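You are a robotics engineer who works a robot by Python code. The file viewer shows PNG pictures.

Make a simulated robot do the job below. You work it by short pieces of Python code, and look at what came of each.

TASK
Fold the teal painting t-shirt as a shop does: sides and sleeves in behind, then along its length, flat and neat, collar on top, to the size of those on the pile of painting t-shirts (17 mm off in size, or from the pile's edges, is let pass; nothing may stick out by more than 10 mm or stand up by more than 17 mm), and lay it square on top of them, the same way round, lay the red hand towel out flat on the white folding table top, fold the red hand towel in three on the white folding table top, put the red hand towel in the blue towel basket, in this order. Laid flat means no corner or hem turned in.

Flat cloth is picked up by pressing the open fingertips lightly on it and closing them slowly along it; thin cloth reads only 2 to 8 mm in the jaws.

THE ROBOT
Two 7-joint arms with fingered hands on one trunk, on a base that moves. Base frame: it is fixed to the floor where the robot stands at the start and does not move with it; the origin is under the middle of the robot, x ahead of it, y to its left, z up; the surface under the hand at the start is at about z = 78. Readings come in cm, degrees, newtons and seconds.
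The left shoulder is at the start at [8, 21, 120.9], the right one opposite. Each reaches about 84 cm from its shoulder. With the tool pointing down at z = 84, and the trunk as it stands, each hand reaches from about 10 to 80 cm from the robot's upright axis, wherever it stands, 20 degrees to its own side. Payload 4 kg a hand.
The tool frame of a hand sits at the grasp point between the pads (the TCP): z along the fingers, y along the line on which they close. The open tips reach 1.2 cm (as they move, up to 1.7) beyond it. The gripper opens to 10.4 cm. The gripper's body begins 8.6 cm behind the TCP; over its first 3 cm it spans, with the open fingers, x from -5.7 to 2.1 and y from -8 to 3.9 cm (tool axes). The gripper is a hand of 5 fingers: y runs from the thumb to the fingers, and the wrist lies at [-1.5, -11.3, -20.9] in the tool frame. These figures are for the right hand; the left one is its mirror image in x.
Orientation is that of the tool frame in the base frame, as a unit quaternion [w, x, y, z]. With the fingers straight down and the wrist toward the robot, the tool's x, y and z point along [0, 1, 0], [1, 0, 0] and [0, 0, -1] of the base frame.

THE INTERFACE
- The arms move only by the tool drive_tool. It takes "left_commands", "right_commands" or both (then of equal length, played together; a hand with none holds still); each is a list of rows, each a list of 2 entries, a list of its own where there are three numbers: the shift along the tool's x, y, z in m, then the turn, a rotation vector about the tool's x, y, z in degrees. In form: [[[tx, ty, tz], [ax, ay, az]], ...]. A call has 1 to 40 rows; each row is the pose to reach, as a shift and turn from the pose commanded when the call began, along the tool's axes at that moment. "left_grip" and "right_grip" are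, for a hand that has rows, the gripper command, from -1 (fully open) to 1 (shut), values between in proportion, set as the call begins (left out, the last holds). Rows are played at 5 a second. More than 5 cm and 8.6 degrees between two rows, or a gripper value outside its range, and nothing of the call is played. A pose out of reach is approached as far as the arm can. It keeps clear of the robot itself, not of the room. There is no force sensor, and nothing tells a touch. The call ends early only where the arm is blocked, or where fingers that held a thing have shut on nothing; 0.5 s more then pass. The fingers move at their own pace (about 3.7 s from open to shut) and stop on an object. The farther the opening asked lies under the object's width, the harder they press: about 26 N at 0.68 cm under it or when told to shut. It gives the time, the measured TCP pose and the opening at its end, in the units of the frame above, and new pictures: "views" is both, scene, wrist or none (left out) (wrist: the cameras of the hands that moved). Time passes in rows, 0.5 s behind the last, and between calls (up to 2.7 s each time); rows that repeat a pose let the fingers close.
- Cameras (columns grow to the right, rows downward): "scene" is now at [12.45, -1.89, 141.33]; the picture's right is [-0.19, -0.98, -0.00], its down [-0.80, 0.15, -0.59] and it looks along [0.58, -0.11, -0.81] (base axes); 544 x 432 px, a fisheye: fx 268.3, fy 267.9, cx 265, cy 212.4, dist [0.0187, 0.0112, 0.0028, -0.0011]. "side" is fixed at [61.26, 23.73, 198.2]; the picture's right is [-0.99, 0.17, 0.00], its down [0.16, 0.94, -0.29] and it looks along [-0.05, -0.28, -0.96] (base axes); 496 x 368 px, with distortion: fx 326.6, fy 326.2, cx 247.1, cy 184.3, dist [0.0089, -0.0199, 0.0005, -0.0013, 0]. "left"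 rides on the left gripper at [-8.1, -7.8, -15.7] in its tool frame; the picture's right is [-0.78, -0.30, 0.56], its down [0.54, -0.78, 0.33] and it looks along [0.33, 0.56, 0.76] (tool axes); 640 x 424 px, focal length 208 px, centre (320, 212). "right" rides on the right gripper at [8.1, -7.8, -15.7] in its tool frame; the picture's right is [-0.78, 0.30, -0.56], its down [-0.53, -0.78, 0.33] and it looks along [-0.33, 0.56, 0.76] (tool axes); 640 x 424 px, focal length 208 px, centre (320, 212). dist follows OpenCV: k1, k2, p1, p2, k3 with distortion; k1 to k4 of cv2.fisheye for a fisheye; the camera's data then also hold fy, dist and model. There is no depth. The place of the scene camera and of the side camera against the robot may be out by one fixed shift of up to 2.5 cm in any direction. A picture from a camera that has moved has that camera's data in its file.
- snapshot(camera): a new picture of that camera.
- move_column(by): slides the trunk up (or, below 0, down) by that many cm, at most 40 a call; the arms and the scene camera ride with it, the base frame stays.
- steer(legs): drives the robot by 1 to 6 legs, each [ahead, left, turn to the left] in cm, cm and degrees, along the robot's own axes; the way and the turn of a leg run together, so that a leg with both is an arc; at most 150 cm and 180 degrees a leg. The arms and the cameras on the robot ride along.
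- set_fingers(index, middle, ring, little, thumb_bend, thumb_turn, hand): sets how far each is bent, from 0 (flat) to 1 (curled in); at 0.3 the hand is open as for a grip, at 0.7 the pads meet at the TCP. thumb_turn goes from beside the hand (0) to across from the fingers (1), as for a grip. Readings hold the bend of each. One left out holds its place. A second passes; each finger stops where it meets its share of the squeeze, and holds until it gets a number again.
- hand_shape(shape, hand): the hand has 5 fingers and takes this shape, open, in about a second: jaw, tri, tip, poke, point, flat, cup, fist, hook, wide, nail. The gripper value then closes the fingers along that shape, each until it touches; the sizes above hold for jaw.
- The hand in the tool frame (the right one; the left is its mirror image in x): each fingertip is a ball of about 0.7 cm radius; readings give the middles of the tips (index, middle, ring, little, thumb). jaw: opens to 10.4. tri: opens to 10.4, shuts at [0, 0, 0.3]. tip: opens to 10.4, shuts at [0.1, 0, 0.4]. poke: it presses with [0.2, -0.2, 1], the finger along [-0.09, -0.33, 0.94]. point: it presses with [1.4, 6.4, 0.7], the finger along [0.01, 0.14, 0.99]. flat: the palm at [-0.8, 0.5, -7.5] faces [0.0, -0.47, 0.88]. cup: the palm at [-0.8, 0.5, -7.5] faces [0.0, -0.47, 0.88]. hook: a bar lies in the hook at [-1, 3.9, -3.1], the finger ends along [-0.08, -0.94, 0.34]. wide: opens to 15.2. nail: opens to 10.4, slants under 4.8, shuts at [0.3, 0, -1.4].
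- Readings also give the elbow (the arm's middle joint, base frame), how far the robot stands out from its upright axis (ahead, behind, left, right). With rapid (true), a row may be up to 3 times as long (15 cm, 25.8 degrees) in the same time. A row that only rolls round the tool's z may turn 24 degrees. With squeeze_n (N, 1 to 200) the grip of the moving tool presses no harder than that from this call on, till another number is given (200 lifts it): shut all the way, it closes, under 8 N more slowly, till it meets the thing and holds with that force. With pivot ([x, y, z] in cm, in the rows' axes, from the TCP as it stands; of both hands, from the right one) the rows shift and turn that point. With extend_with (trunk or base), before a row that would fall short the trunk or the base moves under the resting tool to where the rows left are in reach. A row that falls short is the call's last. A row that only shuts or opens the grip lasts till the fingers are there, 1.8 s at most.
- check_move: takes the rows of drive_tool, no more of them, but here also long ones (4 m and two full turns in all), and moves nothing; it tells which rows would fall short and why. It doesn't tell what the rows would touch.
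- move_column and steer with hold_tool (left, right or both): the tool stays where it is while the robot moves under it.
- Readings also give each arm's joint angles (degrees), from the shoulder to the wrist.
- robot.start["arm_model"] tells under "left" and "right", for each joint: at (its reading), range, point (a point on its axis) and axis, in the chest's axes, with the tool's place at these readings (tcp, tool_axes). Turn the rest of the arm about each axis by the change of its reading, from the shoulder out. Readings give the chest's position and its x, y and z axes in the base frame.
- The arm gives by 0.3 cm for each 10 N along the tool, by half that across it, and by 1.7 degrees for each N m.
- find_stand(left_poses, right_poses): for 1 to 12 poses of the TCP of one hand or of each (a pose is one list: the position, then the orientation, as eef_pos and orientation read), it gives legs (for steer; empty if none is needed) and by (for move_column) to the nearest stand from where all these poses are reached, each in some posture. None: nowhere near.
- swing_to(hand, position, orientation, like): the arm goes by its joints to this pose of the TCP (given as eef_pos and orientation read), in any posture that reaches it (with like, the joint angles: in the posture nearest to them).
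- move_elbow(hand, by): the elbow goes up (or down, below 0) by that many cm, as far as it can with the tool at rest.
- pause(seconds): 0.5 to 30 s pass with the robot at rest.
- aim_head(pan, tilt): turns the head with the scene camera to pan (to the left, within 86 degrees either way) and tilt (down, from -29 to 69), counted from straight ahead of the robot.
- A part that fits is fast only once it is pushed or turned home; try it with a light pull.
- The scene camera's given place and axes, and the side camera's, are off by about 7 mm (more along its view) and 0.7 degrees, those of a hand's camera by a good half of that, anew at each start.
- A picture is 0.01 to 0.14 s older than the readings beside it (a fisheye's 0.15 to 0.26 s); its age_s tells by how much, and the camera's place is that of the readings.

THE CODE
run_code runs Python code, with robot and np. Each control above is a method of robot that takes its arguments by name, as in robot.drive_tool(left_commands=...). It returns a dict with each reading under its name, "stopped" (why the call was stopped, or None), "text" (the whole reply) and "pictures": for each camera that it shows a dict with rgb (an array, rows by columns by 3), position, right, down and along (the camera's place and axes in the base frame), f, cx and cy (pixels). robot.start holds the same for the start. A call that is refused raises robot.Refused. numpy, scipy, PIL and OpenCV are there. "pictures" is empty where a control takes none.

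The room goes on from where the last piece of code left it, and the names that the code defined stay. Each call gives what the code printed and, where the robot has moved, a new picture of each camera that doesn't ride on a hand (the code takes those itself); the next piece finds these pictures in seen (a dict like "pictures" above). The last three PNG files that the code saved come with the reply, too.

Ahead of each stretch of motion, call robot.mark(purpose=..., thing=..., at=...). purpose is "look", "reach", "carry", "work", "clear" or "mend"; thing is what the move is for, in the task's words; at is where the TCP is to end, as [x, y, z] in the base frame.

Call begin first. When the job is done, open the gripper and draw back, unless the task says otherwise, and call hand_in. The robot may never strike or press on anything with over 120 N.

Request:
begin()

```text
The code runs in /workdir/runs/start0.
time: 0.0
left_eef_pos: [48.92, 6.5, 103.42]
left_orientation: [-0.001, 0.707, 0.707, 0.0]
left_grip_width: 10.36
left_shape: jaw
left_bend: [0.3, 0.3, 0.3, 0.3, 0.3, 0.97]
left_fingertips: [[-0.63, 5.81, 0.3], [1.03, 5.88, 0.39], [2.79, 6.01, -0.01], [4.3, 5.66, -1.95], [-0.03, -5.89, 0.18]]
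left_joint angles: [-19.8, 42.7, -4.9, 107.6, -12.3, -115.4, 15.5]
left_elbow: [25.8, 14.8, 97.5]
right_eef_pos: [47.01, -36.01, 108.04]
right_orientation: [-0.002, 0.706, 0.708, 0.001]
right_grip_width: 10.36
right_shape: jaw
right_bend: [0.3, 0.3, 0.3, 0.3, 0.3, 0.97]
right_fingertips: [[0.54, 5.74, 0.28], [-1.08, 5.95, 0.45], [-2.8, 5.94, 0.01], [-4.34, 5.67, -1.85], [0.03, -5.9, 0.2]]
right_joint angles: [70.4, 68.4, -50.4, 105.9, 62.1, -96.8, 16.1]
right_elbow: [15.7, -47.4, 108.6]
trunk travel left (down, up): [-58.4, 25.6]
robot x, y, heading: [0.32, 0.22, -0.0]
stands out: [56.0, 27.0, 29.0, 55.0]
chest position: [0.29, -0.15, 120.84]
chest axes: [[1.0, 0.0, -0.0024], [0.0, 1.0, 0.0012], [0.0024, -0.0012, 1.0]]
head pan, tilt: [-10.7, 54.0]
at 0 s; pictures: scene, side
```

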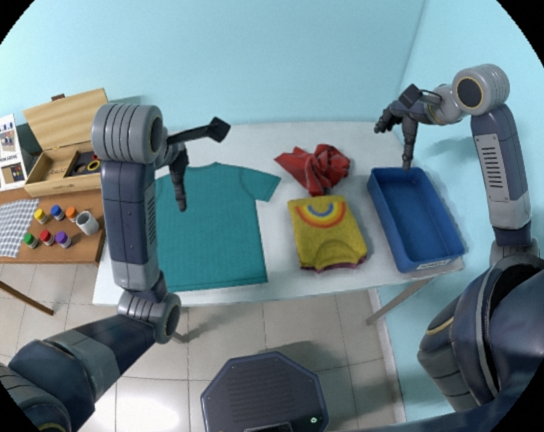

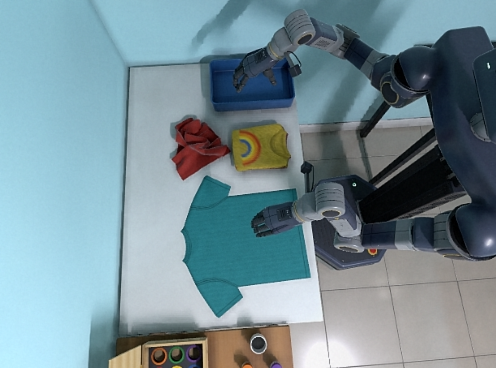

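```python
import numpy as np, cv2
from PIL import Image
print(robot.start.keys())
for k,v in robot.start['pictures'].items():
    print(k,{a:(b if a!='rgb' else b.shape) for a,b in v.items()})
def up(img,box,s,name):
    x0,y0,x1,y1=box
    im=cv2.resize(img[y0:y1,x0:x1],None,fx=s,fy=s,interpolation=cv2.INTER_CUBIC)
    Image.fromarray(im).save(name)
P=robot.start['pictures']
up(P['side']['rgb'],(100,40,340,350),4,'a.png')
up(P['scene']['rgb'],(130,110,480,320),4,'b.png')
print(robot.start['arm_model'])
print([m for m in dir(robot) if not m.startswith('_')])
```

```text
dict_keys(['stopped', 'text', 'time', 'left_eef_pos', 'left_orientation', 'left_grip_width', 'left_shape', 'left_bend', 'left_fingertips', 'left_joint angles', 'left_elbow', 'right_eef_pos', 'right_orientation', 'right_grip_width', 'right_shape', 'right_bend', 'right_fingertips', 'right_joint angles', 'right_elbow', 'trunk travel left (down, up)', 'robot x, y, heading', 'stands out', 'chest position', 'chest axes', 'head pan, tilt', 'pictures', 'arm_model'])
scene {'position': array([ 12.45,  -1.89, 141.33]), 'right': array([-1.855e-01, -9.826e-01, -8.000e-04]), 'down': array([-0.7961,  0.1507, -0.5861]), 'along': array([ 0.576 , -0.1081, -0.8102]), 'f': 268.3, 'cx': 265.0, 'cy': 212.4, 'fy': 267.9, 'dist': array([ 0.0187,  0.0112,  0.0028, -0.0011]), 'model': 'fisheye', 'age_s': 0.25, 'rgb': (432, 544, 3)}
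right {'position': array([ 39.25, -27.85, 123.85]), 'right': array([ 0.2982, -0.7769,  0.5545]), 'down': array([-0.7773, -0.5348, -0.3314]), 'along': array([ 0.5541, -0.3322, -0.7634]), 'f': 208.3, 'cx': 320.0, 'cy': 212.0, 'age_s': 0.039, 'rgb': (424, 640, 3)}
left {'position': array([ 41.17,  -1.62, 119.08]), 'right': array([-0.2982, -0.7756, -0.5565]), 'down': array([-0.7772,  0.5357, -0.3301]), 'along': array([ 0.5541,  0.334 , -0.7625]), 'f': 208.3, 'cx': 320.0, 'cy': 212.0, 'age_s': 0.031, 'rgb': (424, 640, 3)}
side {'position': array([ 61.26,  23.73, 198.2 ]), 'right': array([-0.9862,  0.1653,  0.    ]), 'down': array([ 0.1583,  0.9443, -0.2886]), 'along': array([-0.0477, -0.2846, -0.9575]), 'f': 326.6, 'cx': 247.1, 'cy': 184.3, 'fy': 326.2, 'dist': array([ 0.0089, -0.0199,  0.0005, -0.0013,  0.    ]), 'model': 'radial', 'age_s': 0.038, 'rgb': (368, 496, 3)}
{'left': {'at': [-19.77, 42.71, -4.85, 107.62, -12.3, -115.36, 15.53], 'range': [[-107.0, 107.0], [-66.0, 124.0], [-147.0, 147.0], [2.0, 147.0], [-164.0, 164.0], [-115.0, 115.0], [-172.0, 172.0]], 'point': [[7.7, 21.16, 7.0], [7.71, 21.15, 0.0], [13.47, 19.08, -6.6], [25.59, 14.89, -23.34], [28.14, 13.21, -14.03], [37.0, 8.29, 3.68], [41.24, 8.28, -1.9]], 'axis': [[-0.0024, 0.0012, 1.0], [-0.3383, -0.941, 0.0004], [-0.64, 0.2303, 0.733], [-0.3954, -0.9167, -0.0572], [-0.4342, 0.2414, -0.8679], [-0.2139, -0.9635, -0.161], [-0.6048, 0.0012, 0.7964]], 'slides': [False, False, False, False, False, False, False], 'tcp': [48.43, 6.76, -17.2], 'tool_axes': [[0.0007, 1.0, -0.001], [1.0, -0.0007, 0.0037], [0.0037, -0.001, -1.0]]}, 'right': {'at': [70.4, 68.4, -50.45, 105.86, 62.06, -96.81, 16.14], 'range': [[-107.0, 107.0], [-66.0, 124.0], [-147.0, 147.0], [2.0, 147.0], [-164.0, 164.0], [-115.0, 115.0], [-172.0, 172.0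]], 'point': [[7.7, -20.84, 7.05], [7.71, -20.85, 0.05], [10.53, -28.74, -3.24], [15.49, -47.22, -12.12], [21.05, -42.9, -5.3], [35.07, -37.26, 8.4], [39.31, -37.25, 2.82]], 'axis': [[0.0024, -0.0012, -1.0], [-0.9421, -0.3354, -0.0018], [0.3127, -0.8764, -0.3663], [-0.5064, -0.4801, 0.7163], [0.6876, 0.2765, 0.6714], [0.2224, -0.9604, 0.1677], [0.6048, 0.001, -0.7964]], 'slides': [False, False, False, False, False, False, False], 'tcp': [46.5, -35.74, -12.48], 'tool_axes': [[-0.0011, 1.0, 0.0004], [1.0, 0.0011, 0.0037], [0.0037, 0.0004, -1.0]]}}
['Refused', 'start']
at 0 s; pictures: a.png, b.png
```

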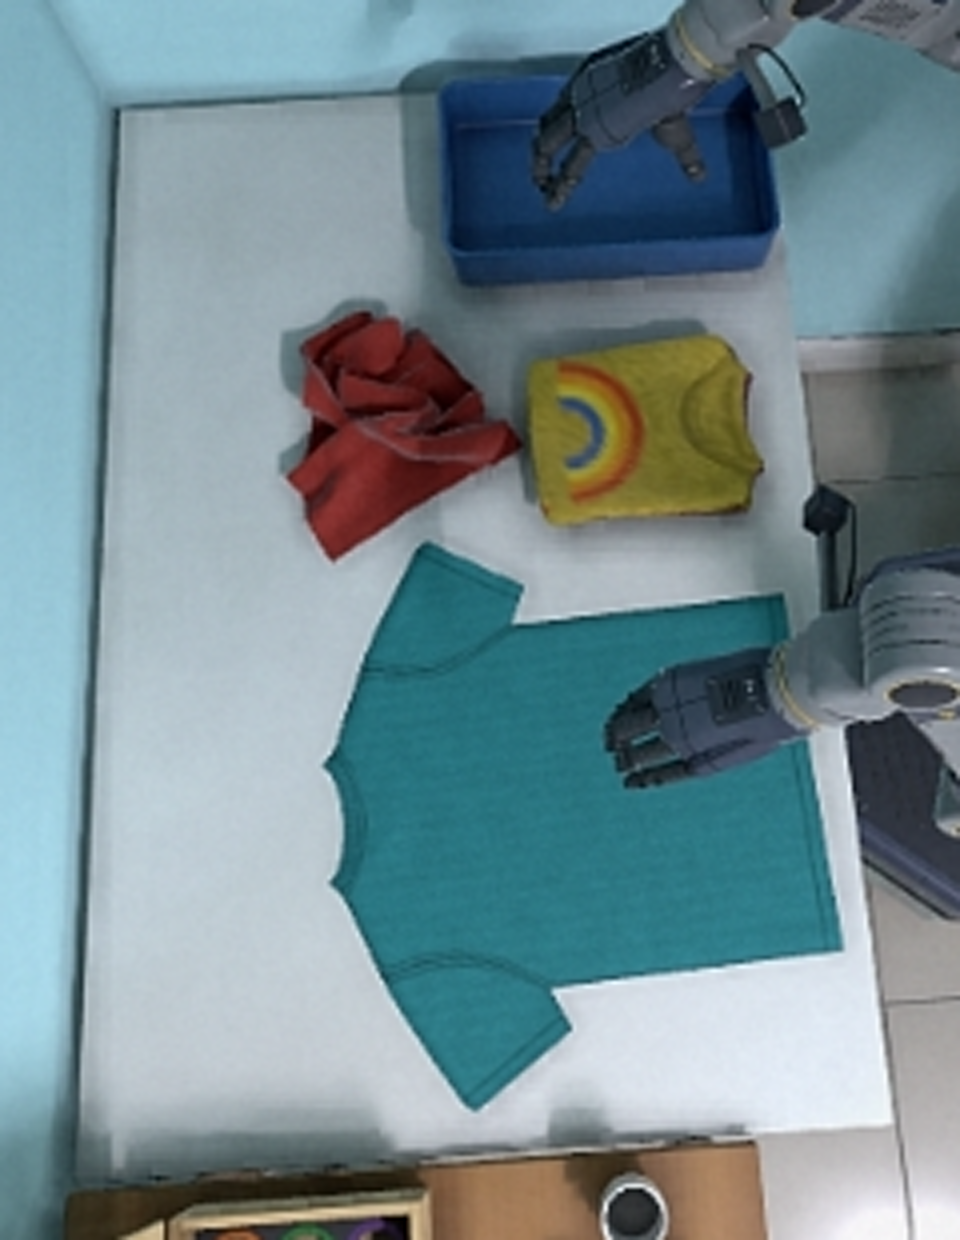

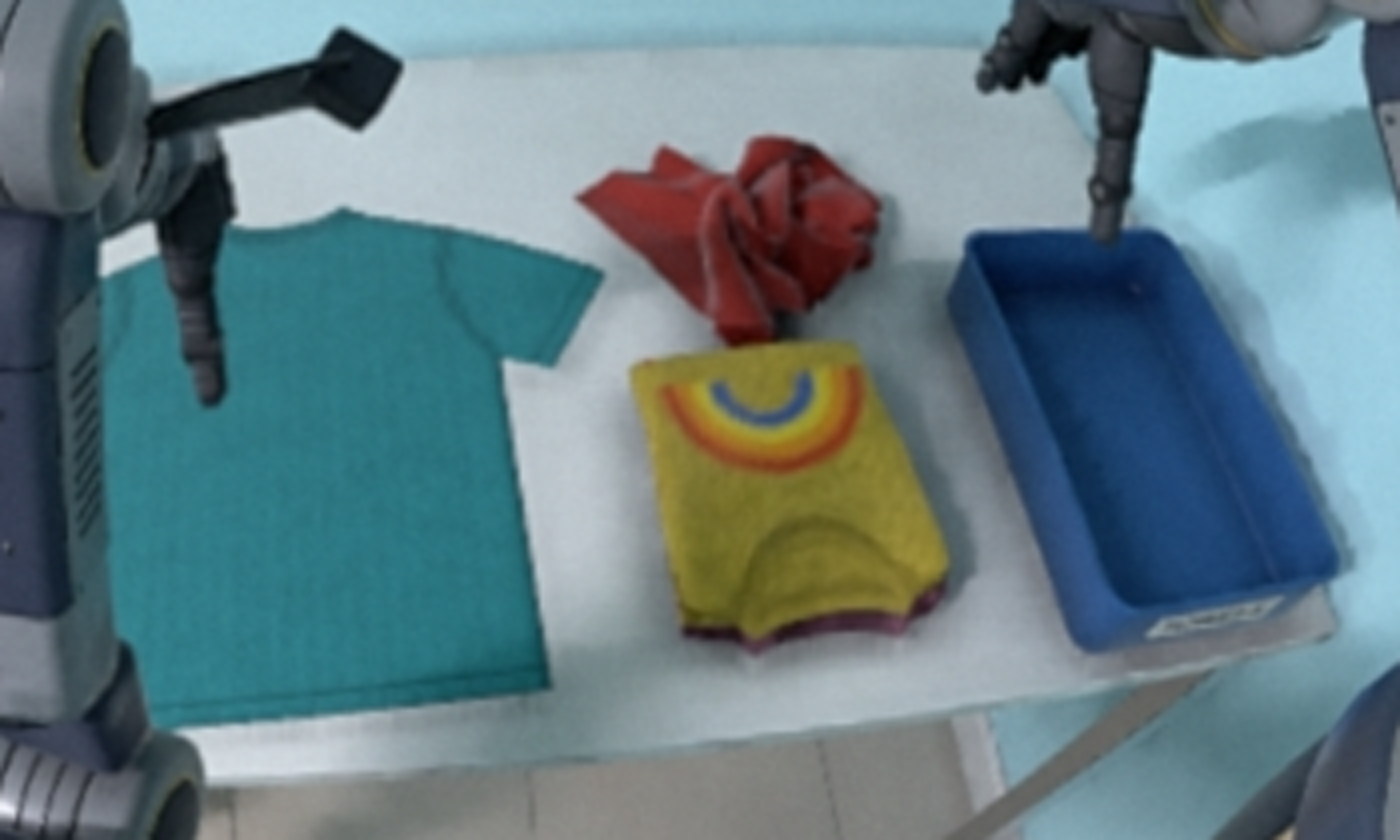

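```python
def proj(cam,pts):
    pts=np.asarray(pts,float); sh=pts.shape[:-1]; d=pts.reshape(-1,3)-np.asarray(cam['position'])
    X=d@np.asarray(cam['right']);Y=d@np.asarray(cam['down']);Z=d@np.asarray(cam['along'])
    f=cam['f'];fy=cam.get('fy',f);m=cam.get('model')
    if m=='fisheye':
        r=np.hypot(X,Y);th=np.arctan2(r,Z);k=cam['dist']
        td=th*(1+k[0]*th**2+k[1]*th**4+k[2]*th**6+k[3]*th**8)
        x=X/np.maximum(r,1e-9)*td;y=Y/np.maximum(r,1e-9)*td
    else:
        Z=np.where(Z>1e-3,Z,1e-3)
        x=X/Z;y=Y/Z
        if m is not None:
            k1,k2,p1,p2,k3=cam['dist'];r2=x*x+y*y
            c=1+k1*r2+k2*r2**2+k3*r2**3
            x,y=x*c+2*p1*x*y+p2*(r2+2*x*x),y*c+p1*(r2+2*y*y)+2*p2*x*y
    return np.stack([x*f+cam['cx'],y*fy+cam['cy']],-1).reshape(sh+(2,))
def ray(cam,uv):
    f=cam['f'];fy=cam.get('fy',f);m=cam.get('model')
    K=np.array([[f,0,cam['cx']],[0,fy,cam['cy']],[0,0,1.]])
    p=np.array(uv,float).reshape(1,1,2)
    if m=='fisheye': q=cv2.fisheye.undistortPoints(p,K,np.array(cam['dist'],float))[0,0]
    elif m is not None: q=cv2.undistortPoints(p,K,np.array(cam['dist'],float))[0,0]
    else: q=[(uv[0]-cam['cx'])/f,(uv[1]-cam['cy'])/fy]
    d=q[0]*np.asarray(cam['right'])+q[1]*np.asarray(cam['down'])+np.asarray(cam['along'])
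    return d/np.linalg.norm(d)
def hit(cam,uv,z):
    d=ray(cam,uv);p=np.asarray(cam['position']);return p+d*(z-p[2])/d[2]
def tri(obs):
    A=np.zeros((3,3));b=np.zeros(3)
    for cam,uv in obs:
        d=ray(cam,uv);M=np.eye(3)-np.outer(d,d);A+=M;b+=M@np.asarray(cam['position'])
    X=np.linalg.solve(A,b)
    return X,[np.round(proj(c,X)-uv,1) for c,uv in obs]
def ortho(cam,z=78,xr=(25,105),yr=(-60,55),s=10,grid=5,name=None):
    # up = +x, left=+y
    xs=xr[1]-(np.arange(int((xr[1]-xr[0])*s))+.5)/s; ys=yr[1]-(np.arange(int((yr[1]-yr[0])*s))+.5)/s
    Xg,Yg=np.meshgrid(xs,ys,indexing='ij')
    uv=proj(cam,np.stack([Xg,Yg,np.full_like(Xg,z)],-1)).astype(np.float32)
    im=cv2.remap(cam['rgb'],uv[...,0],uv[...,1],cv2.INTER_CUBIC)
    if grid:
        o=im.copy()
        for x in range(int(np.ceil(xr[0]/grid))*grid,int(xr[1])+1,grid):
            r=int((xr[1]-x)*s);cv2.line(o,(0,r),(im.shape[1],r),(255,255,255),1)
        for y in range(int(np.ceil(yr[0]/grid))*grid,int(yr[1])+1,grid):
            c=int((yr[1]-y)*s);cv2.line(o,(c,0),(c,im.shape[0]),(255,255,255),1)
        im=cv2.addWeighted(im,.72,o,.28,0)
        for x in range(int(np.ceil(xr[0]/grid))*grid,int(xr[1])+1,grid):
            r=int((xr[1]-x)*s);cv2.putText(im,str(x),(2,r+4),0,.42,(255,255,0),1)
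        for y in range(int(np.ceil(yr[0]/grid))*grid,int(yr[1])+1,grid):
            c=int((yr[1]-y)*s);cv2.putText(im,str(y),(c-10,12),0,.42,(255,255,0),1)
    if name: Image.fromarray(im).save(name)
    return im
P0=P
ortho(P['side'],name='a.png');ortho(P['scene'],name='b.png')
Image.fromarray(np.vstack([cv2.resize(P[k]['rgb'],None,fx=1.6,fy=1.6,interpolation=cv2.INTER_CUBIC) for k in('left','right')])).save('c.png')
```

```text
at 0 s; pictures: a.png, b.png, c.png
```

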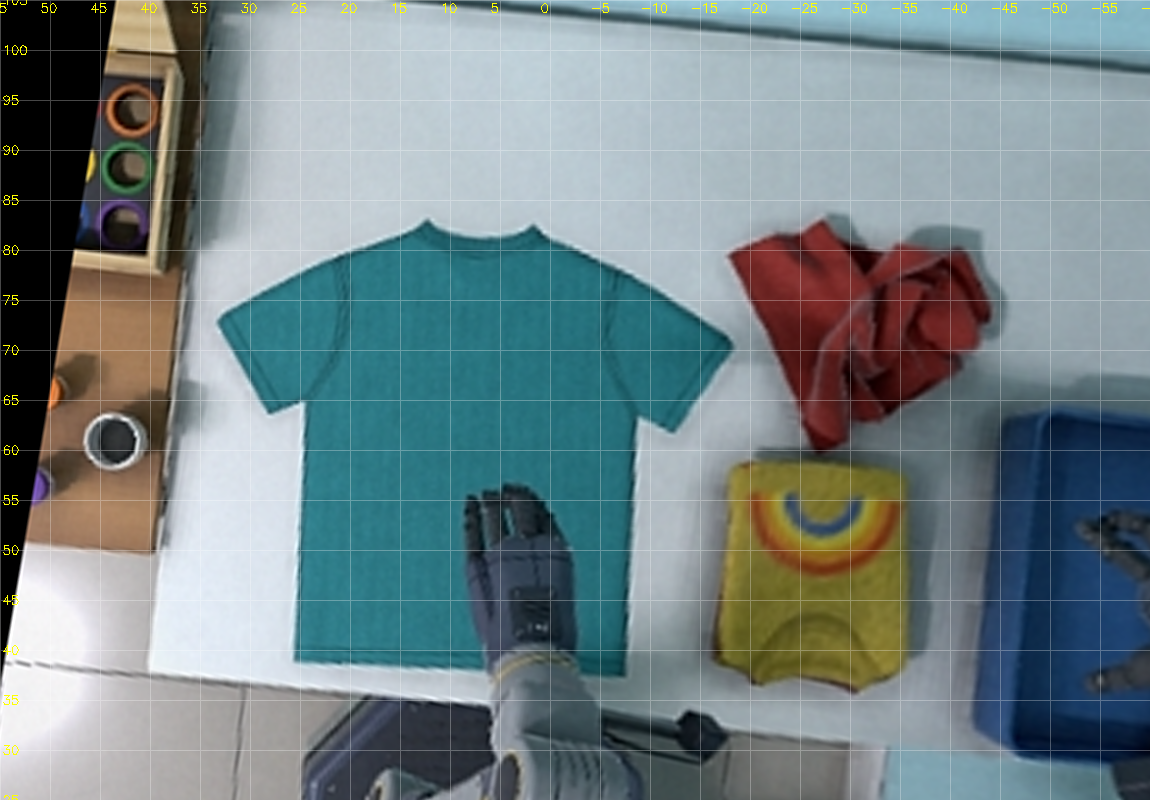

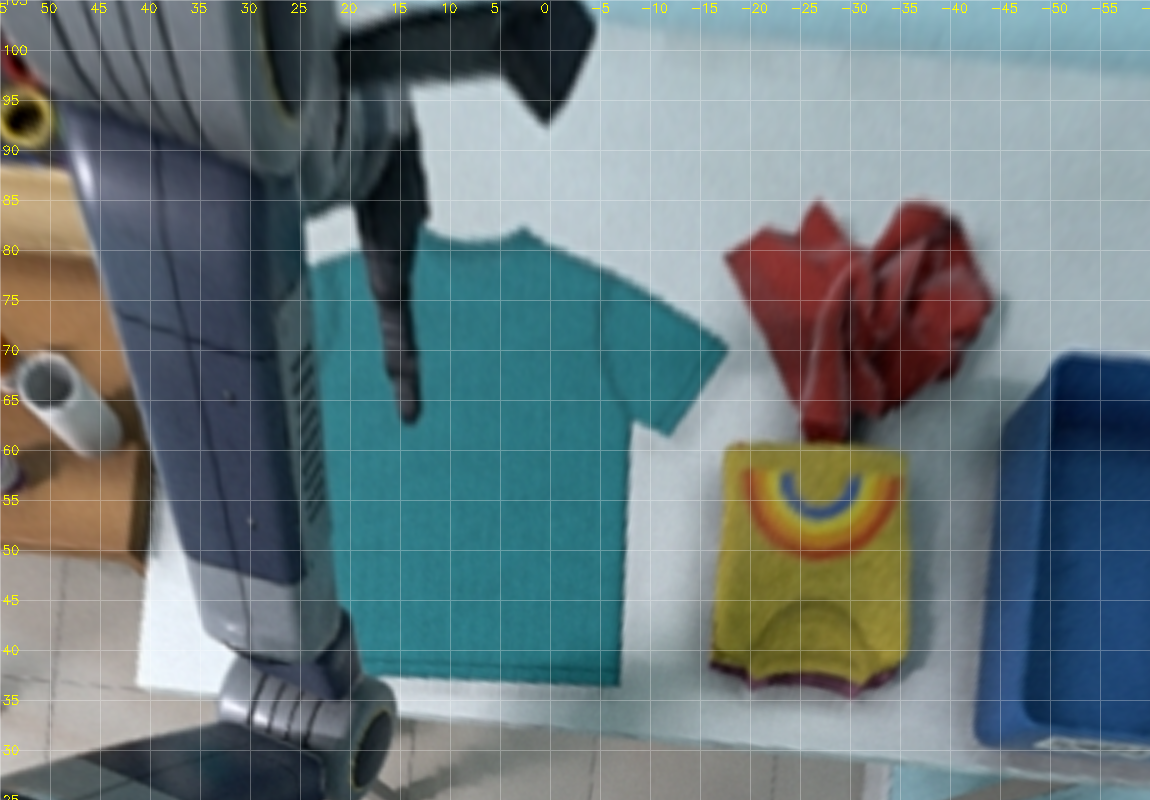

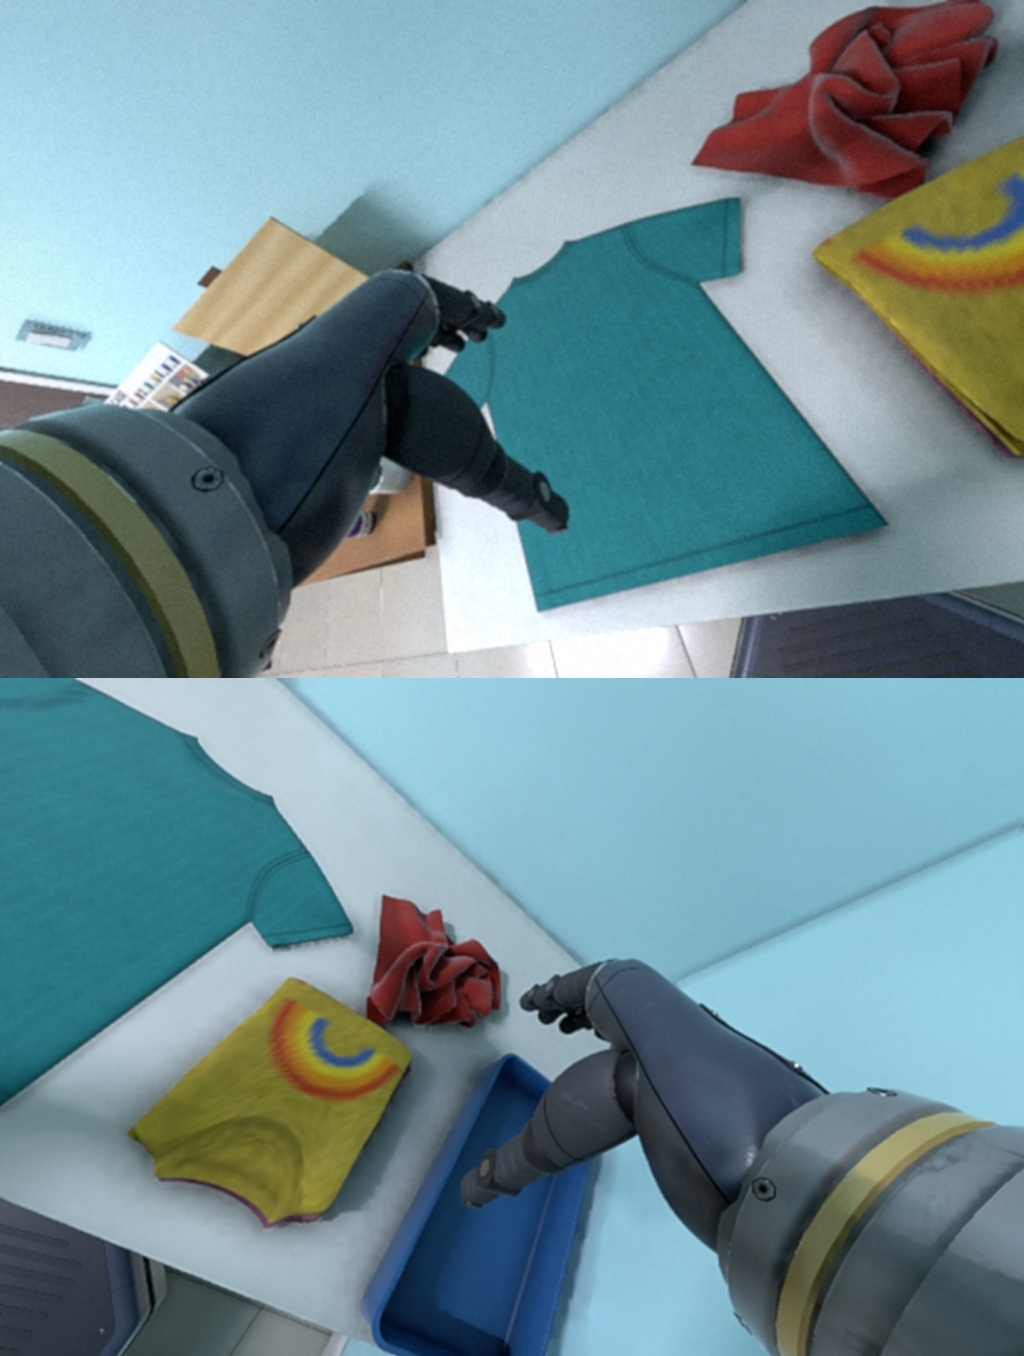

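```python
ortho(P['left'],xr=(25,95),yr=(-50,40),s=13,name='a.png');ortho(P['right'],xr=(25,95),yr=(-60,30),s=13,name='b.png')
print()
```

```text
at 0 s; pictures: a.png, b.png
```

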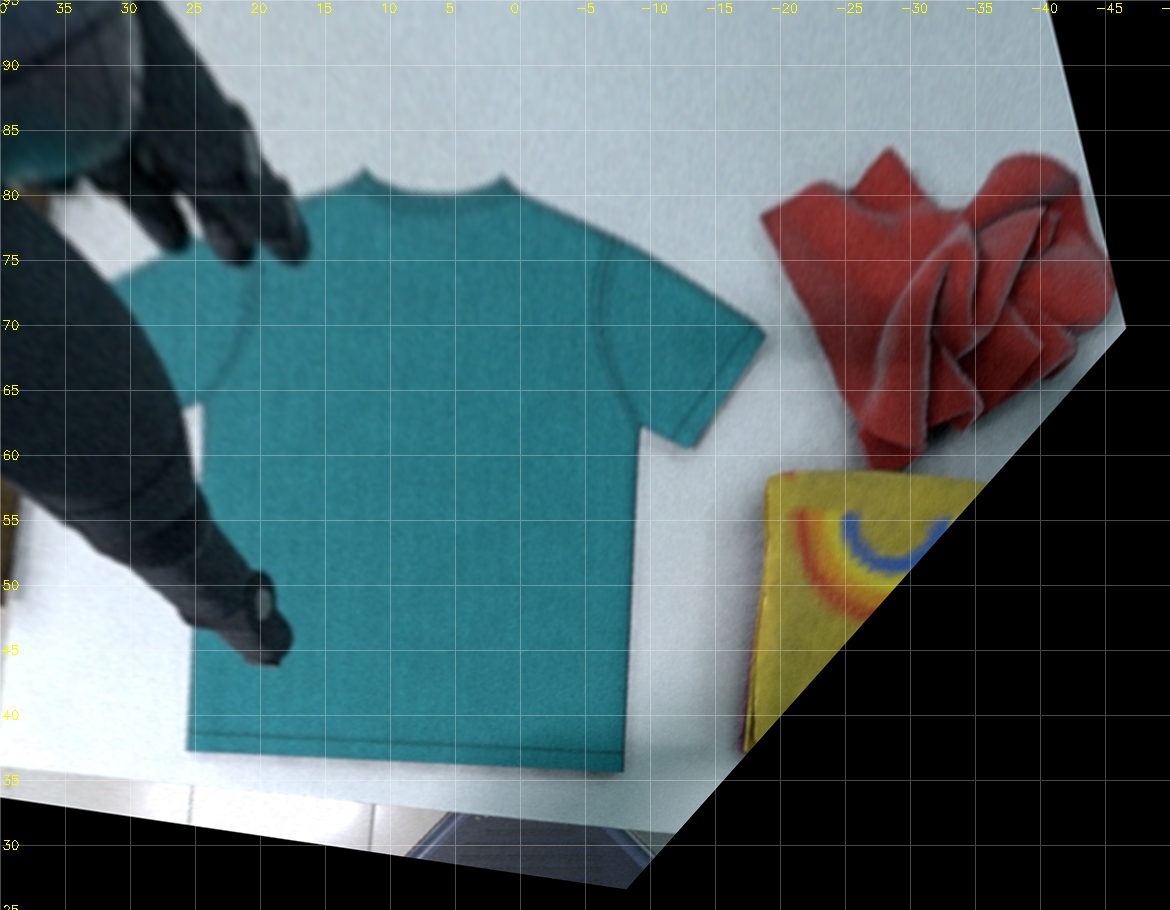

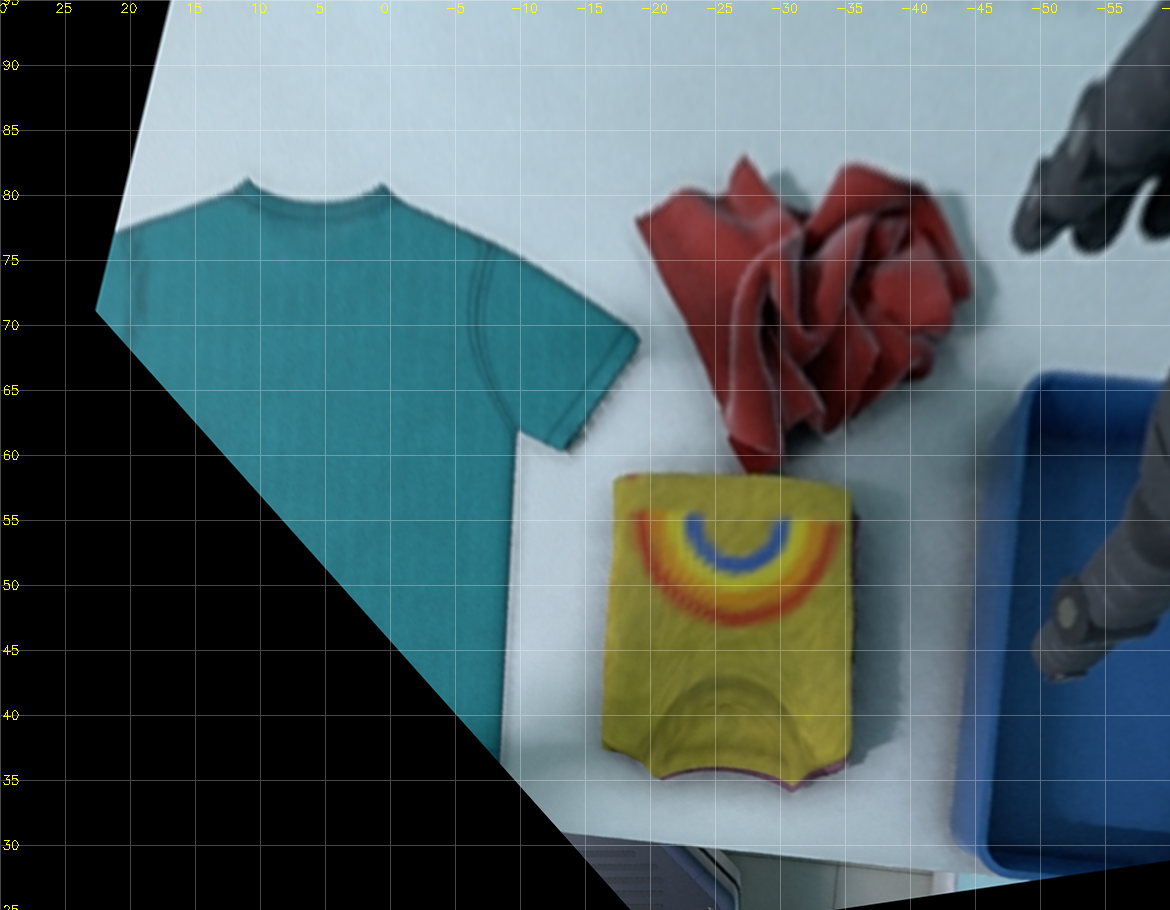

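```python
from scipy.spatial.transform import Rotation as Rot
from scipy.optimize import least_squares
def o2uv(cam,c,r,xr,yr,s,z=78): return proj(cam,[xr[1]-(r+.5)/s,yr[1]-(c+.5)/s,z])
raw={'left':(((25,95),(-50,40),13),dict(cL=(364,168),cR=(503,175),tR=(766,336),uR=(693,448),aR=(640,427),hR=(624,772),hL=(187,750),tw=(761,215),aL=(201,403))),
'right':(((25,95),(-60,30),13),dict(cL=(248,178),cR=(382,184),tR=(641,340),uR=(568,451),aR=(518,430),tw=(636,219))),
'side':(((25,105),(-60,55),10),dict(cL=(428,219),cR=(534,225),tR=(733,346),uR=(673,433),aR=(637,416),hR=(626,677),hL=(294,661),aL=(304,402),uL=(270,413),tL=(218,321),tw=(727,256))),
'scene':(((25,105),(-60,55),10),dict(cR=(524,227),tR=(728,348),uR=(668,437),aR=(632,421),hR=(620,687),tw=(724,256)))}
OBS=[(k,n,o2uv(P0[k],c,r,*g)) for k,(g,d) in raw.items() for n,(c,r) in d.items()]
names=sorted({n for _,n,_ in OBS});cams=['left','right','side','scene']
def corr(cam,p):
    A=np.stack([cam['right'],cam['down'],cam['along']],1)
    B=A@Rot.from_rotvec(np.radians(p[3:])).as_matrix()
    c=dict(cam);c['position']=np.asarray(cam['position'])+A@p[:3];c['right'],c['down'],c['along']=B.T;return c
SIG={'left':[.25,.25,.3,.25,.25,.25],'right':[.25,.25,.3,.25,.25,.25],'side':[1.2,1.2,1.4,.45,.45,.45],'scene':[1.2,1.2,1.4,.45,.45,.45]}
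def res(v):
    cp={k:v[6*i:6*i+6] for i,k in enumerate(cams)};z=v[24];pts=v[25:].reshape(-1,2)
    r=[]
    for k,n,uv in OBS: r+=list((proj(corr(P0[k],cp[k]),[*pts[names.index(n)],z])-uv)/.5)
    for k in cams: r+=list(cp[k]/SIG[k])
    r.append((z-78.2)/.6)
    return np.array(r)
v0=np.r_[np.zeros(24),78,np.concatenate([hit(P0['side'],[uv for k,m,uv in OBS if k=='side' and m==n][0],78)[:2] for n in names])]
s=least_squares(res,v0);v=s.x
CP={k:v[6*i:6*i+6] for i,k in enumerate(cams)}
print({k:np.round(p,2) for k,p in CP.items()},v[24],np.sqrt(np.diag(np.linalg.inv(s.jac.T@s.jac)))[24],np.abs(s.fun).max())
SH={n:v[25:].reshape(-1,2)[i] for i,n in enumerate(names)}
for n in names: print(n,np.round(SH[n],2))
C={k:corr(P0[k],CP[k]) for k in cams}
for z in (80.5,):
    ims=[ortho(C[k],z=z,xr=(30,63),yr=(-41,-11),s=20) for k in cams]
    Image.fromarray(np.vstack([np.hstack(ims[:2]),np.hstack(ims[2:])])).save('a.png')
```

```text
{'left': array([ 0.14, -0.02,  0.2 , -0.02,  0.08, -0.12]), 'right': array([-0.  , -0.12, -0.27,  0.16, -0.16,  0.22]), 'side': array([ 0.67, -0.42, -0.78,  0.2 ,  0.25, -0.01]), 'scene': array([ 1.06,  0.22,  0.37, -0.13,  0.18,  0.13])} 78.10244415891438 0.4143279304630574 1.5860249605831314
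aL [63.68 24.13]
aR [62.05 -9.37]
cL [81.78 11.67]
cR [81.21  1.15]
hL [37.35 25.18]
hR [35.71 -8.15]
tL [71.66 32.8 ]
tR [ 69.04 -18.95]
tw [ 78.26 -18.54]
uL [62.4  27.58]
uR [ 60.41 -13.27]
at 0 s; pictures: a.png
```

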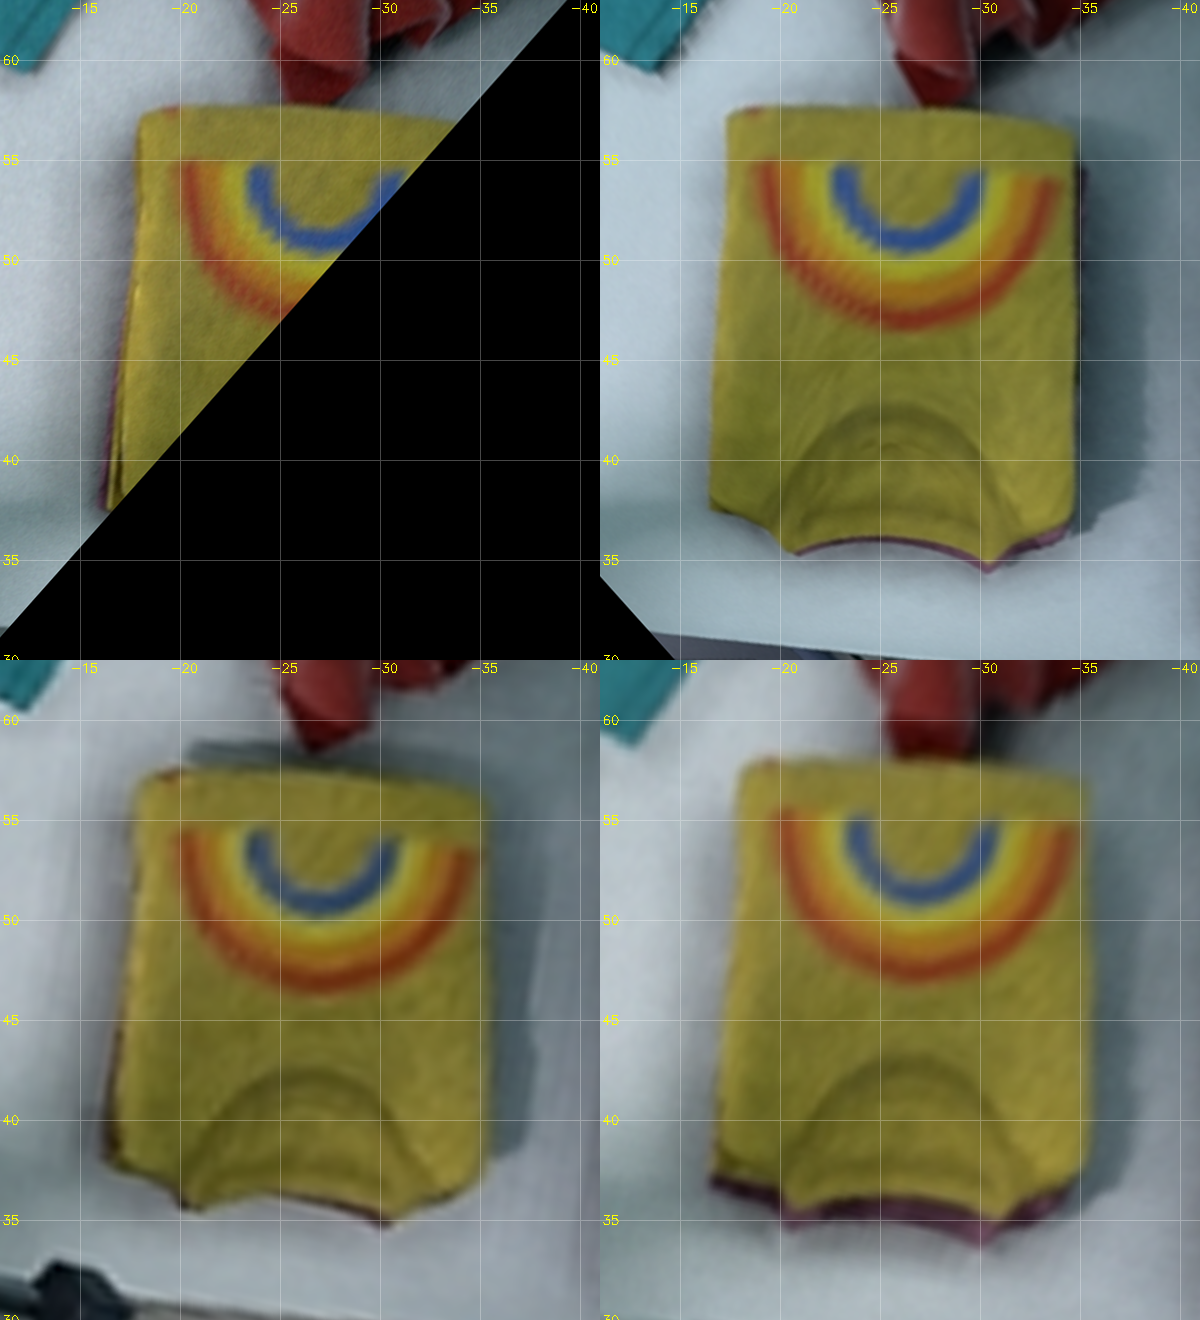

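```python
from scipy.spatial.transform import Slerp
from scipy.interpolate import PchipInterpolator
def Rz(a): return Rot.from_euler('z',a,degrees=True).as_matrix()
R0=np.array([[0,1,0],[1,0,0],[0,0,-1.]]).T
def RR(psi,tilt=0,roll=0):
    # psi: heading of tool y; tilt>0: fingers swing toward tool +y (wrist sinks); roll: about tool y
    return Rz(psi)@R0@Rot.from_euler('x',-tilt,degrees=True).as_matrix()@Rot.from_euler('y',roll,degrees=True).as_matrix()
def q2R(q): return Rot.from_quat([q[1],q[2],q[3],q[0]]).as_matrix()
def R2q(R): q=Rot.from_matrix(R).as_quat(); return [float(q[3]),float(q[0]),float(q[1]),float(q[2])]
def pose(p,R): return [float(a) for a in p]+R2q(R)
O=(SH['hL']+SH['hR'])/2; U=(SH['cL']+SH['cR'])/2-O; U/=np.linalg.norm(U); V=np.array([-U[1],U[0]]); A0=np.degrees(np.arctan2(U[1],U[0]))
def S(u,v,z): return np.r_[O+u*U+v*V,z]
def toS(p): d=np.asarray(p)[:2]-O; return np.array([d@U,d@V])
print(A0,{n:np.round(toS(p),1) for n,p in SH.items()})
print('tilt check',RR(0,30)[:,2])
for uv in [(180,338),(370,321)]: print('leg foot',hit(C['scene'],uv,0))
for uv in [(232,358),(275,351),(318,375),(202,395)]: print('base',hit(C['scene'],uv,25).round(1))
Lp=[pose(S(2,-13,79.5),RR(A0-90)),pose(S(2,-3,81),RR(A0-90,25)),pose(S(33,22,79.5),RR(A0-90)),pose(S(33,9,92),RR(A0-90,-15)),pose(S(33,-7,81),RR(A0-90,-30))]
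Rp=[pose(S(2,13,79.5),RR(A0+90)),pose(S(2,3,81),RR(A0+90,25)),pose(S(33,-22,79.5),RR(A0+90)),pose(S(33,-9,92),RR(A0+90,-15)),pose(S(33,7,81),RR(A0+90,-30))]
print(robot.find_stand(left_poses=Lp,right_poses=Rp)['text'])
Lp2=[pose(S(2,-13,79.5),RR(A0-90)),pose(S(2,-3,81),RR(A0-90,25)),pose(S(33,22,79.5),RR(A0-90)),pose(S(33,-7,81),RR(A0-90,0))]
Rp2=[pose(S(2,13,79.5),RR(A0+90)),pose(S(2,3,81),RR(A0+90,25)),pose(S(33,-22,79.5),RR(A0+90)),pose(S(33,7,81),RR(A0+90,0))]
print(robot.find_stand(left_poses=Lp2,right_poses=Rp2)['text'])
up(P0['scene']['rgb'],(60,250,480,432),3,'a.png');up(P0['side']['rgb'],(280,0,496,368),3,'b.png')
```

```text
-2.6727817584606304 {'aL': array([26.4, 16.9]), 'aR': array([ 26.3, -16.7]), 'cL': array([45. ,  5.3]), 'cR': array([45. , -5.3]), 'hL': array([ 0. , 16.7]), 'hR': array([ -0. , -16.7]), 'tL': array([34. , 25.9]), 'tR': array([ 33.8, -25.9]), 'tw': array([ 42.9, -25.1]), 'uL': array([25. , 20.3]), 'uR': array([ 24.9, -20.6])}
tilt check [ 0.5        0.        -0.8660254]
leg foot [40.62993759 36.83290847  0.        ]
leg foot [ 29.6363622 -64.4311343   0.       ]
base [24.2  8.5 25. ]
base [24.  -9.5 25. ]
base [ 10.  -24.5  25. ]
base [10.2 23.2 25. ]
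legs: [[30.0, 0.0, 0.0]]
by: 0.0
legs: [[22.5, 7.5, 0.0]]
by: 0.0
at 0 s; pictures: scene, side, a.png, b.png
```

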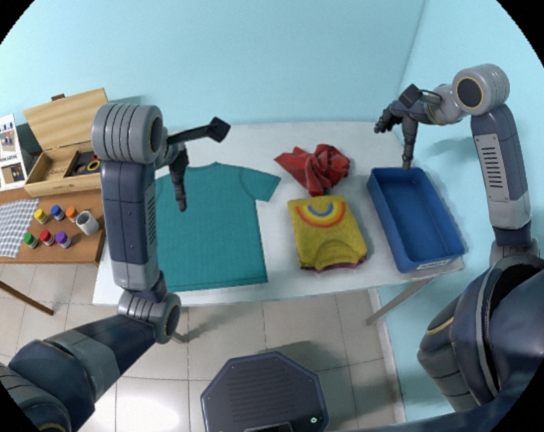

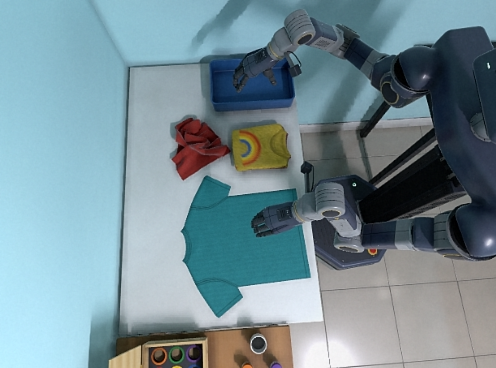

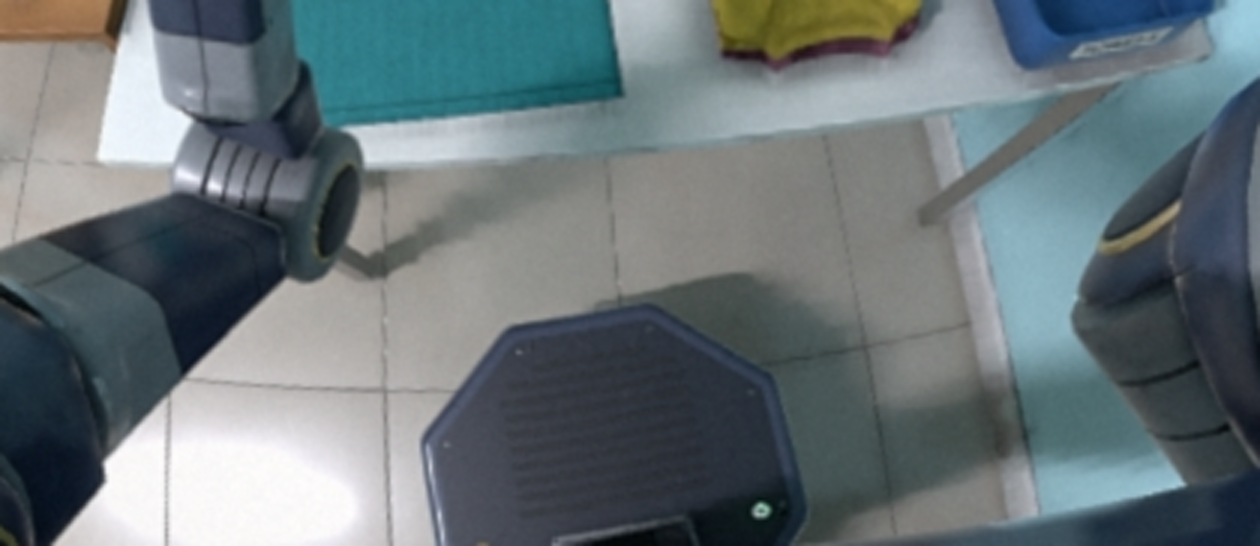

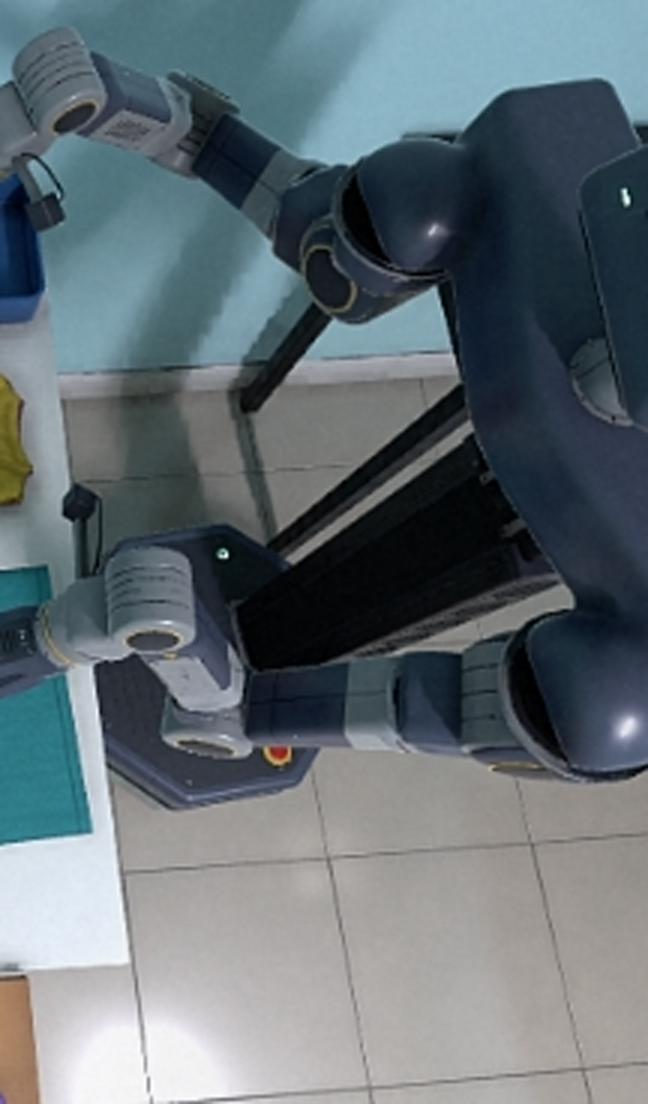

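```python
AM=robot.start['arm_model']
def rodr(a,t):
    K=np.array([[0,-a[2],a[1]],[a[2],0,-a[0]],[-a[1],a[0],0]]);return np.eye(3)+np.sin(t)*K+(1-np.cos(t))*K@K
for h in AM:
    m=AM[h];m['P']=np.array(m['point']);m['A']=np.array(m['axis']);m['A']/=np.linalg.norm(m['A'],axis=1)[:,None];m['rg']=np.array(m['range'])
def fk(h,q):
    m=AM[h];R=np.eye(3);t=np.zeros(3);pts=[];ax=[]
    for i in range(7):
        p=R@m['P'][i]+t;a=R@m['A'][i];pts.append(p);ax.append(a)
        Ri=rodr(a,np.radians(q[i]-m['at'][i]));R=Ri@R;t=Ri@(t-p)+p
    return R@np.array(m['tcp'])+t,R@np.array(m['tool_axes']).T,np.array(pts),np.array(ax)
def swivel_solutions(h,p,R,chest,n=14,seed=0):
    m=AM[h];rng=np.random.default_rng(seed);out=[]
    pl=np.asarray(p)-chest
    for k in range(n):
        q=np.array(m['at'],float) if k==0 else rng.uniform(m['rg'][:,0]*.7,m['rg'][:,1]*.7)
        q,e=ik(h,pl,R,q)
        if e<.1: out.append(q)
    return out
def ik(h,pl,R,q,it=80,cen=.05):
    m=AM[h];q=np.array(q,float);mid=m['rg'].mean(1);half=(m['rg'][:,1]-m['rg'][:,0])/2
    for i in range(it):
        t,Rt,pts,ax=fk(h,q)
        e=np.r_[pl-t,20*Rot.from_matrix(R@Rt.T).as_rotvec()]
        J=np.vstack([np.cross(ax,t-pts).T,20*ax.T])
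        Ji=J.T@np.linalg.inv(J@J.T+1.0*np.eye(6))
        g=-((q-mid)/half)**5*(cen*4 if i<it-10 else 0)
        dq=Ji@e+(np.eye(7)-Ji@J)@g
        dq*=min(1,.25/max(1e-9,np.abs(dq).max()))
        q=np.clip(q+np.degrees(dq),m['rg'][:,0],m['rg'][:,1])
    t,Rt,_,_=fk(h,q)
    return q,np.linalg.norm(np.r_[pl-t,20*Rot.from_matrix(R@Rt.T).as_rotvec()])
def track(h,poses,chest,q0,pr=True):
    q=np.array(q0,float);chest=np.array(chest,float)
    for p,R in poses:
        q,e=ik(h,np.asarray(p)-chest,R,q)
        el=fk(h,q)[2][3]+chest;m=AM[h];mg=np.minimum(q-m['rg'][:,0],m['rg'][:,1]-q)
        if pr: print(h[0],np.round(p,0),'err %.1f'%e,np.round(q).astype(int),'elbow',el.round(0),'margin %d@%d'%(mg.min(),mg.argmin()+1))
    return q
qL0=robot.start['left_joint angles'];qR0=robot.start['right_joint angles']
for chest in ([20,6,121],[20,6,113]):
    print(chest)
    track('right',[(S(33,-22,79.5),RR(A0+70)),(S(33,-9,92),RR(A0+70)),(S(33,7,81),RR(A0+80)),(S(33,7,81),RR(A0+90)),(S(2,13,79.5),RR(A0+90)),(S(2,3,81),RR(A0+90,25))],chest,qR0)
    track('left',[(S(2,-5,95),RR(A0-45)),(S(2,-13,79.5),RR(A0-90)),(S(2,-3,81),RR(A0-90,25)),(S(33,22,79.5),RR(A0-70)),(S(33,-7,81),RR(A0-90))],chest,qL0)
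```

```text
[20, 6, 121]
r [ 68. -15.  80.] err 0.0 [ 59  42 -75  77  73 -71 -62] elbow [ 36. -33.  99.] margin 43@6
r [69. -2. 92.] err 0.0 [ 42  59 -76  91  75 -69 -27] elbow [ 45. -33. 105.] margin 45@6
r [70. 14. 81.] err 0.0 [ 10  50 -68  65  66 -57 -36] elbow [ 50. -20. 101.] margin 57@6
r [70. 14. 81.] err 0.0 [  6  51 -63  59  72 -63 -51] elbow [ 50. -19. 101.] margin 52@6
r [39. 21. 80.] err 0.0 [  8   9 -78 102  19 -68 -16] elbow [ 32. -17.  91.] margin 44@4
r [39. 11. 81.] err 0.0 [-18 -30  -8 114  58 -63 -82] elbow [ 12. -20.  96.] margin 32@4
l [38.  3. 95.] err 0.0 [ -41    0  -33  142  -16 -108   17] elbow [27. 29. 91.] margin 4@4
l [38. -5. 80.] err 0.0 [-37  -6 -20 109  19 -73 -36] elbow [24. 31. 91.] margin 37@4
l [38.  5. 81.] err 0.0 [-40 -32  15 115  70 -66 -85] elbow [14. 38. 97.] margin 32@4
l [71. 29. 80.] err 0.0 [  9  31  15  68  30 -99 -89] elbow [41. 29. 94.] margin 15@6
l [69. -0. 81.] err 0.0 [-10  39 -18  60  45 -82 -67] elbow [45. 25. 96.] margin 33@6
[20, 6, 113]
r [ 68. -15.  80.] err 0.0 [ 61  54 -77  85  81 -74 -51] elbow [ 38. -37.  95.] margin 41@6
r [69. -2. 92.] err 0.0 [ 41  73 -73  93  86 -72 -21] elbow [ 48. -35. 104.] margin 42@6
r [70. 14. 81.] err 0.0 [ 12  60 -72  73  72 -63 -27] elbow [ 52. -22.  98.] margin 52@6
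r [70. 14. 81.] err 0.0 [ 10  60 -68  67  78 -67 -41] elbow [ 53. -21.  97.] margin 47@6
r [39. 21. 80.] err 0.0 [  1  39 -88 111  33 -72  14] elbow [ 47. -17.  90.] margin 35@4
r [39. 11. 81.] err 0.0 [  58   57 -138  129   27  -19    8] elbow [ 40. -38.  98.] margin 9@3
l [38.  3. 95.] err 7.2 [-107   39   39  144  -48 -115  -21] elbow [21. 11. 89.] margin 0@1
l [38. -5. 80.] err 0.0 [-54   2  -6 119  20 -90 -28] elbow [28. 28. 83.] margin 25@6
l [38.  5. 81.] err 0.0 [-48 -32  23 129  68 -71 -68] elbow [16. 39. 88.] margin 18@4
l [71. 29. 80.] err 0.0 [  29   36  -17   76   48 -103  -72] elbow [42. 35. 88.] margin 11@6
l [69. -0. 81.] err 0.0 [  8  54 -56  68  71 -77 -50] elbow [51. 32. 95.] margin 37@6
at 0 s; pictures: none, as the robot has not moved
```

```python
robot.mark(purpose='reach',thing='teal painting t-shirt',at=[66.5,-30,108])
r=robot.steer(legs=[[19.5,6,0]])
print(r['text'])
def snap(k):
    c=robot.snapshot(camera=k)['pictures'][k];return c
def snapC(k): return corr(snap(k),CP[k])
P1={k:snap(k) for k in cams}
Image.fromarray(np.vstack([cv2.resize(P1[k]['rgb'],None,fx=1.6,fy=1.6,interpolation=cv2.INTER_CUBIC) for k in('left','right')])).save('c.png')
ortho(corr(P1['left'],CP['left']),xr=(30,90),yr=(-45,40),s=13,name='a.png');ortho(corr(P1['right'],CP['right']),xr=(30,90),yr=(-55,30),s=13,name='b.png')
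```

```text
time: 2.3
left_eef_pos: [68.36, 12.46, 103.43]
left_orientation: [-0.001, 0.708, 0.706, 0.0]
left_grip_width: 10.36
left_shape: jaw
left_bend: [0.3, 0.3, 0.3, 0.3, 0.3, 0.97]
left_fingertips: [[-0.63, 5.81, 0.3], [1.03, 5.88, 0.39], [2.79, 6.01, -0.01], [4.3, 5.66, -1.95], [-0.03, -5.89, 0.18]]
left_joint angles: [-19.8, 42.7, -4.9, 107.6, -12.3, -115.5, 15.5]
left_elbow: [45.3, 20.7, 97.5]
right_eef_pos: [66.45, -30.06, 108.06]
right_orientation: [-0.002, 0.707, 0.707, 0.001]
right_grip_width: 10.36
right_shape: jaw
right_bend: [0.3, 0.3, 0.3, 0.3, 0.3, 0.97]
right_fingertips: [[0.54, 5.74, 0.28], [-1.08, 5.95, 0.45], [-2.8, 5.94, 0.01], [-4.34, 5.67, -1.85], [0.03, -5.9, 0.2]]
right_joint angles: [70.3, 68.5, -50.4, 105.8, 62.1, -96.8, 16.2]
right_elbow: [35.2, -41.4, 108.7]
trunk travel left (down, up): [-58.4, 25.6]
robot x, y, heading: [19.26, 5.71, -0.2]
stands out: [56.0, 27.0, 29.0, 55.0]
chest position: [19.76, 5.86, 120.84]
chest axes: [[1.0, -0.0014, -0.0025], [0.0014, 1.0, 0.0011], [0.0025, -0.0011, 1.0]]
head pan, tilt: [-10.7, 54.0]
at 2 s; pictures: scene, side, c.png, a.png, b.png
```

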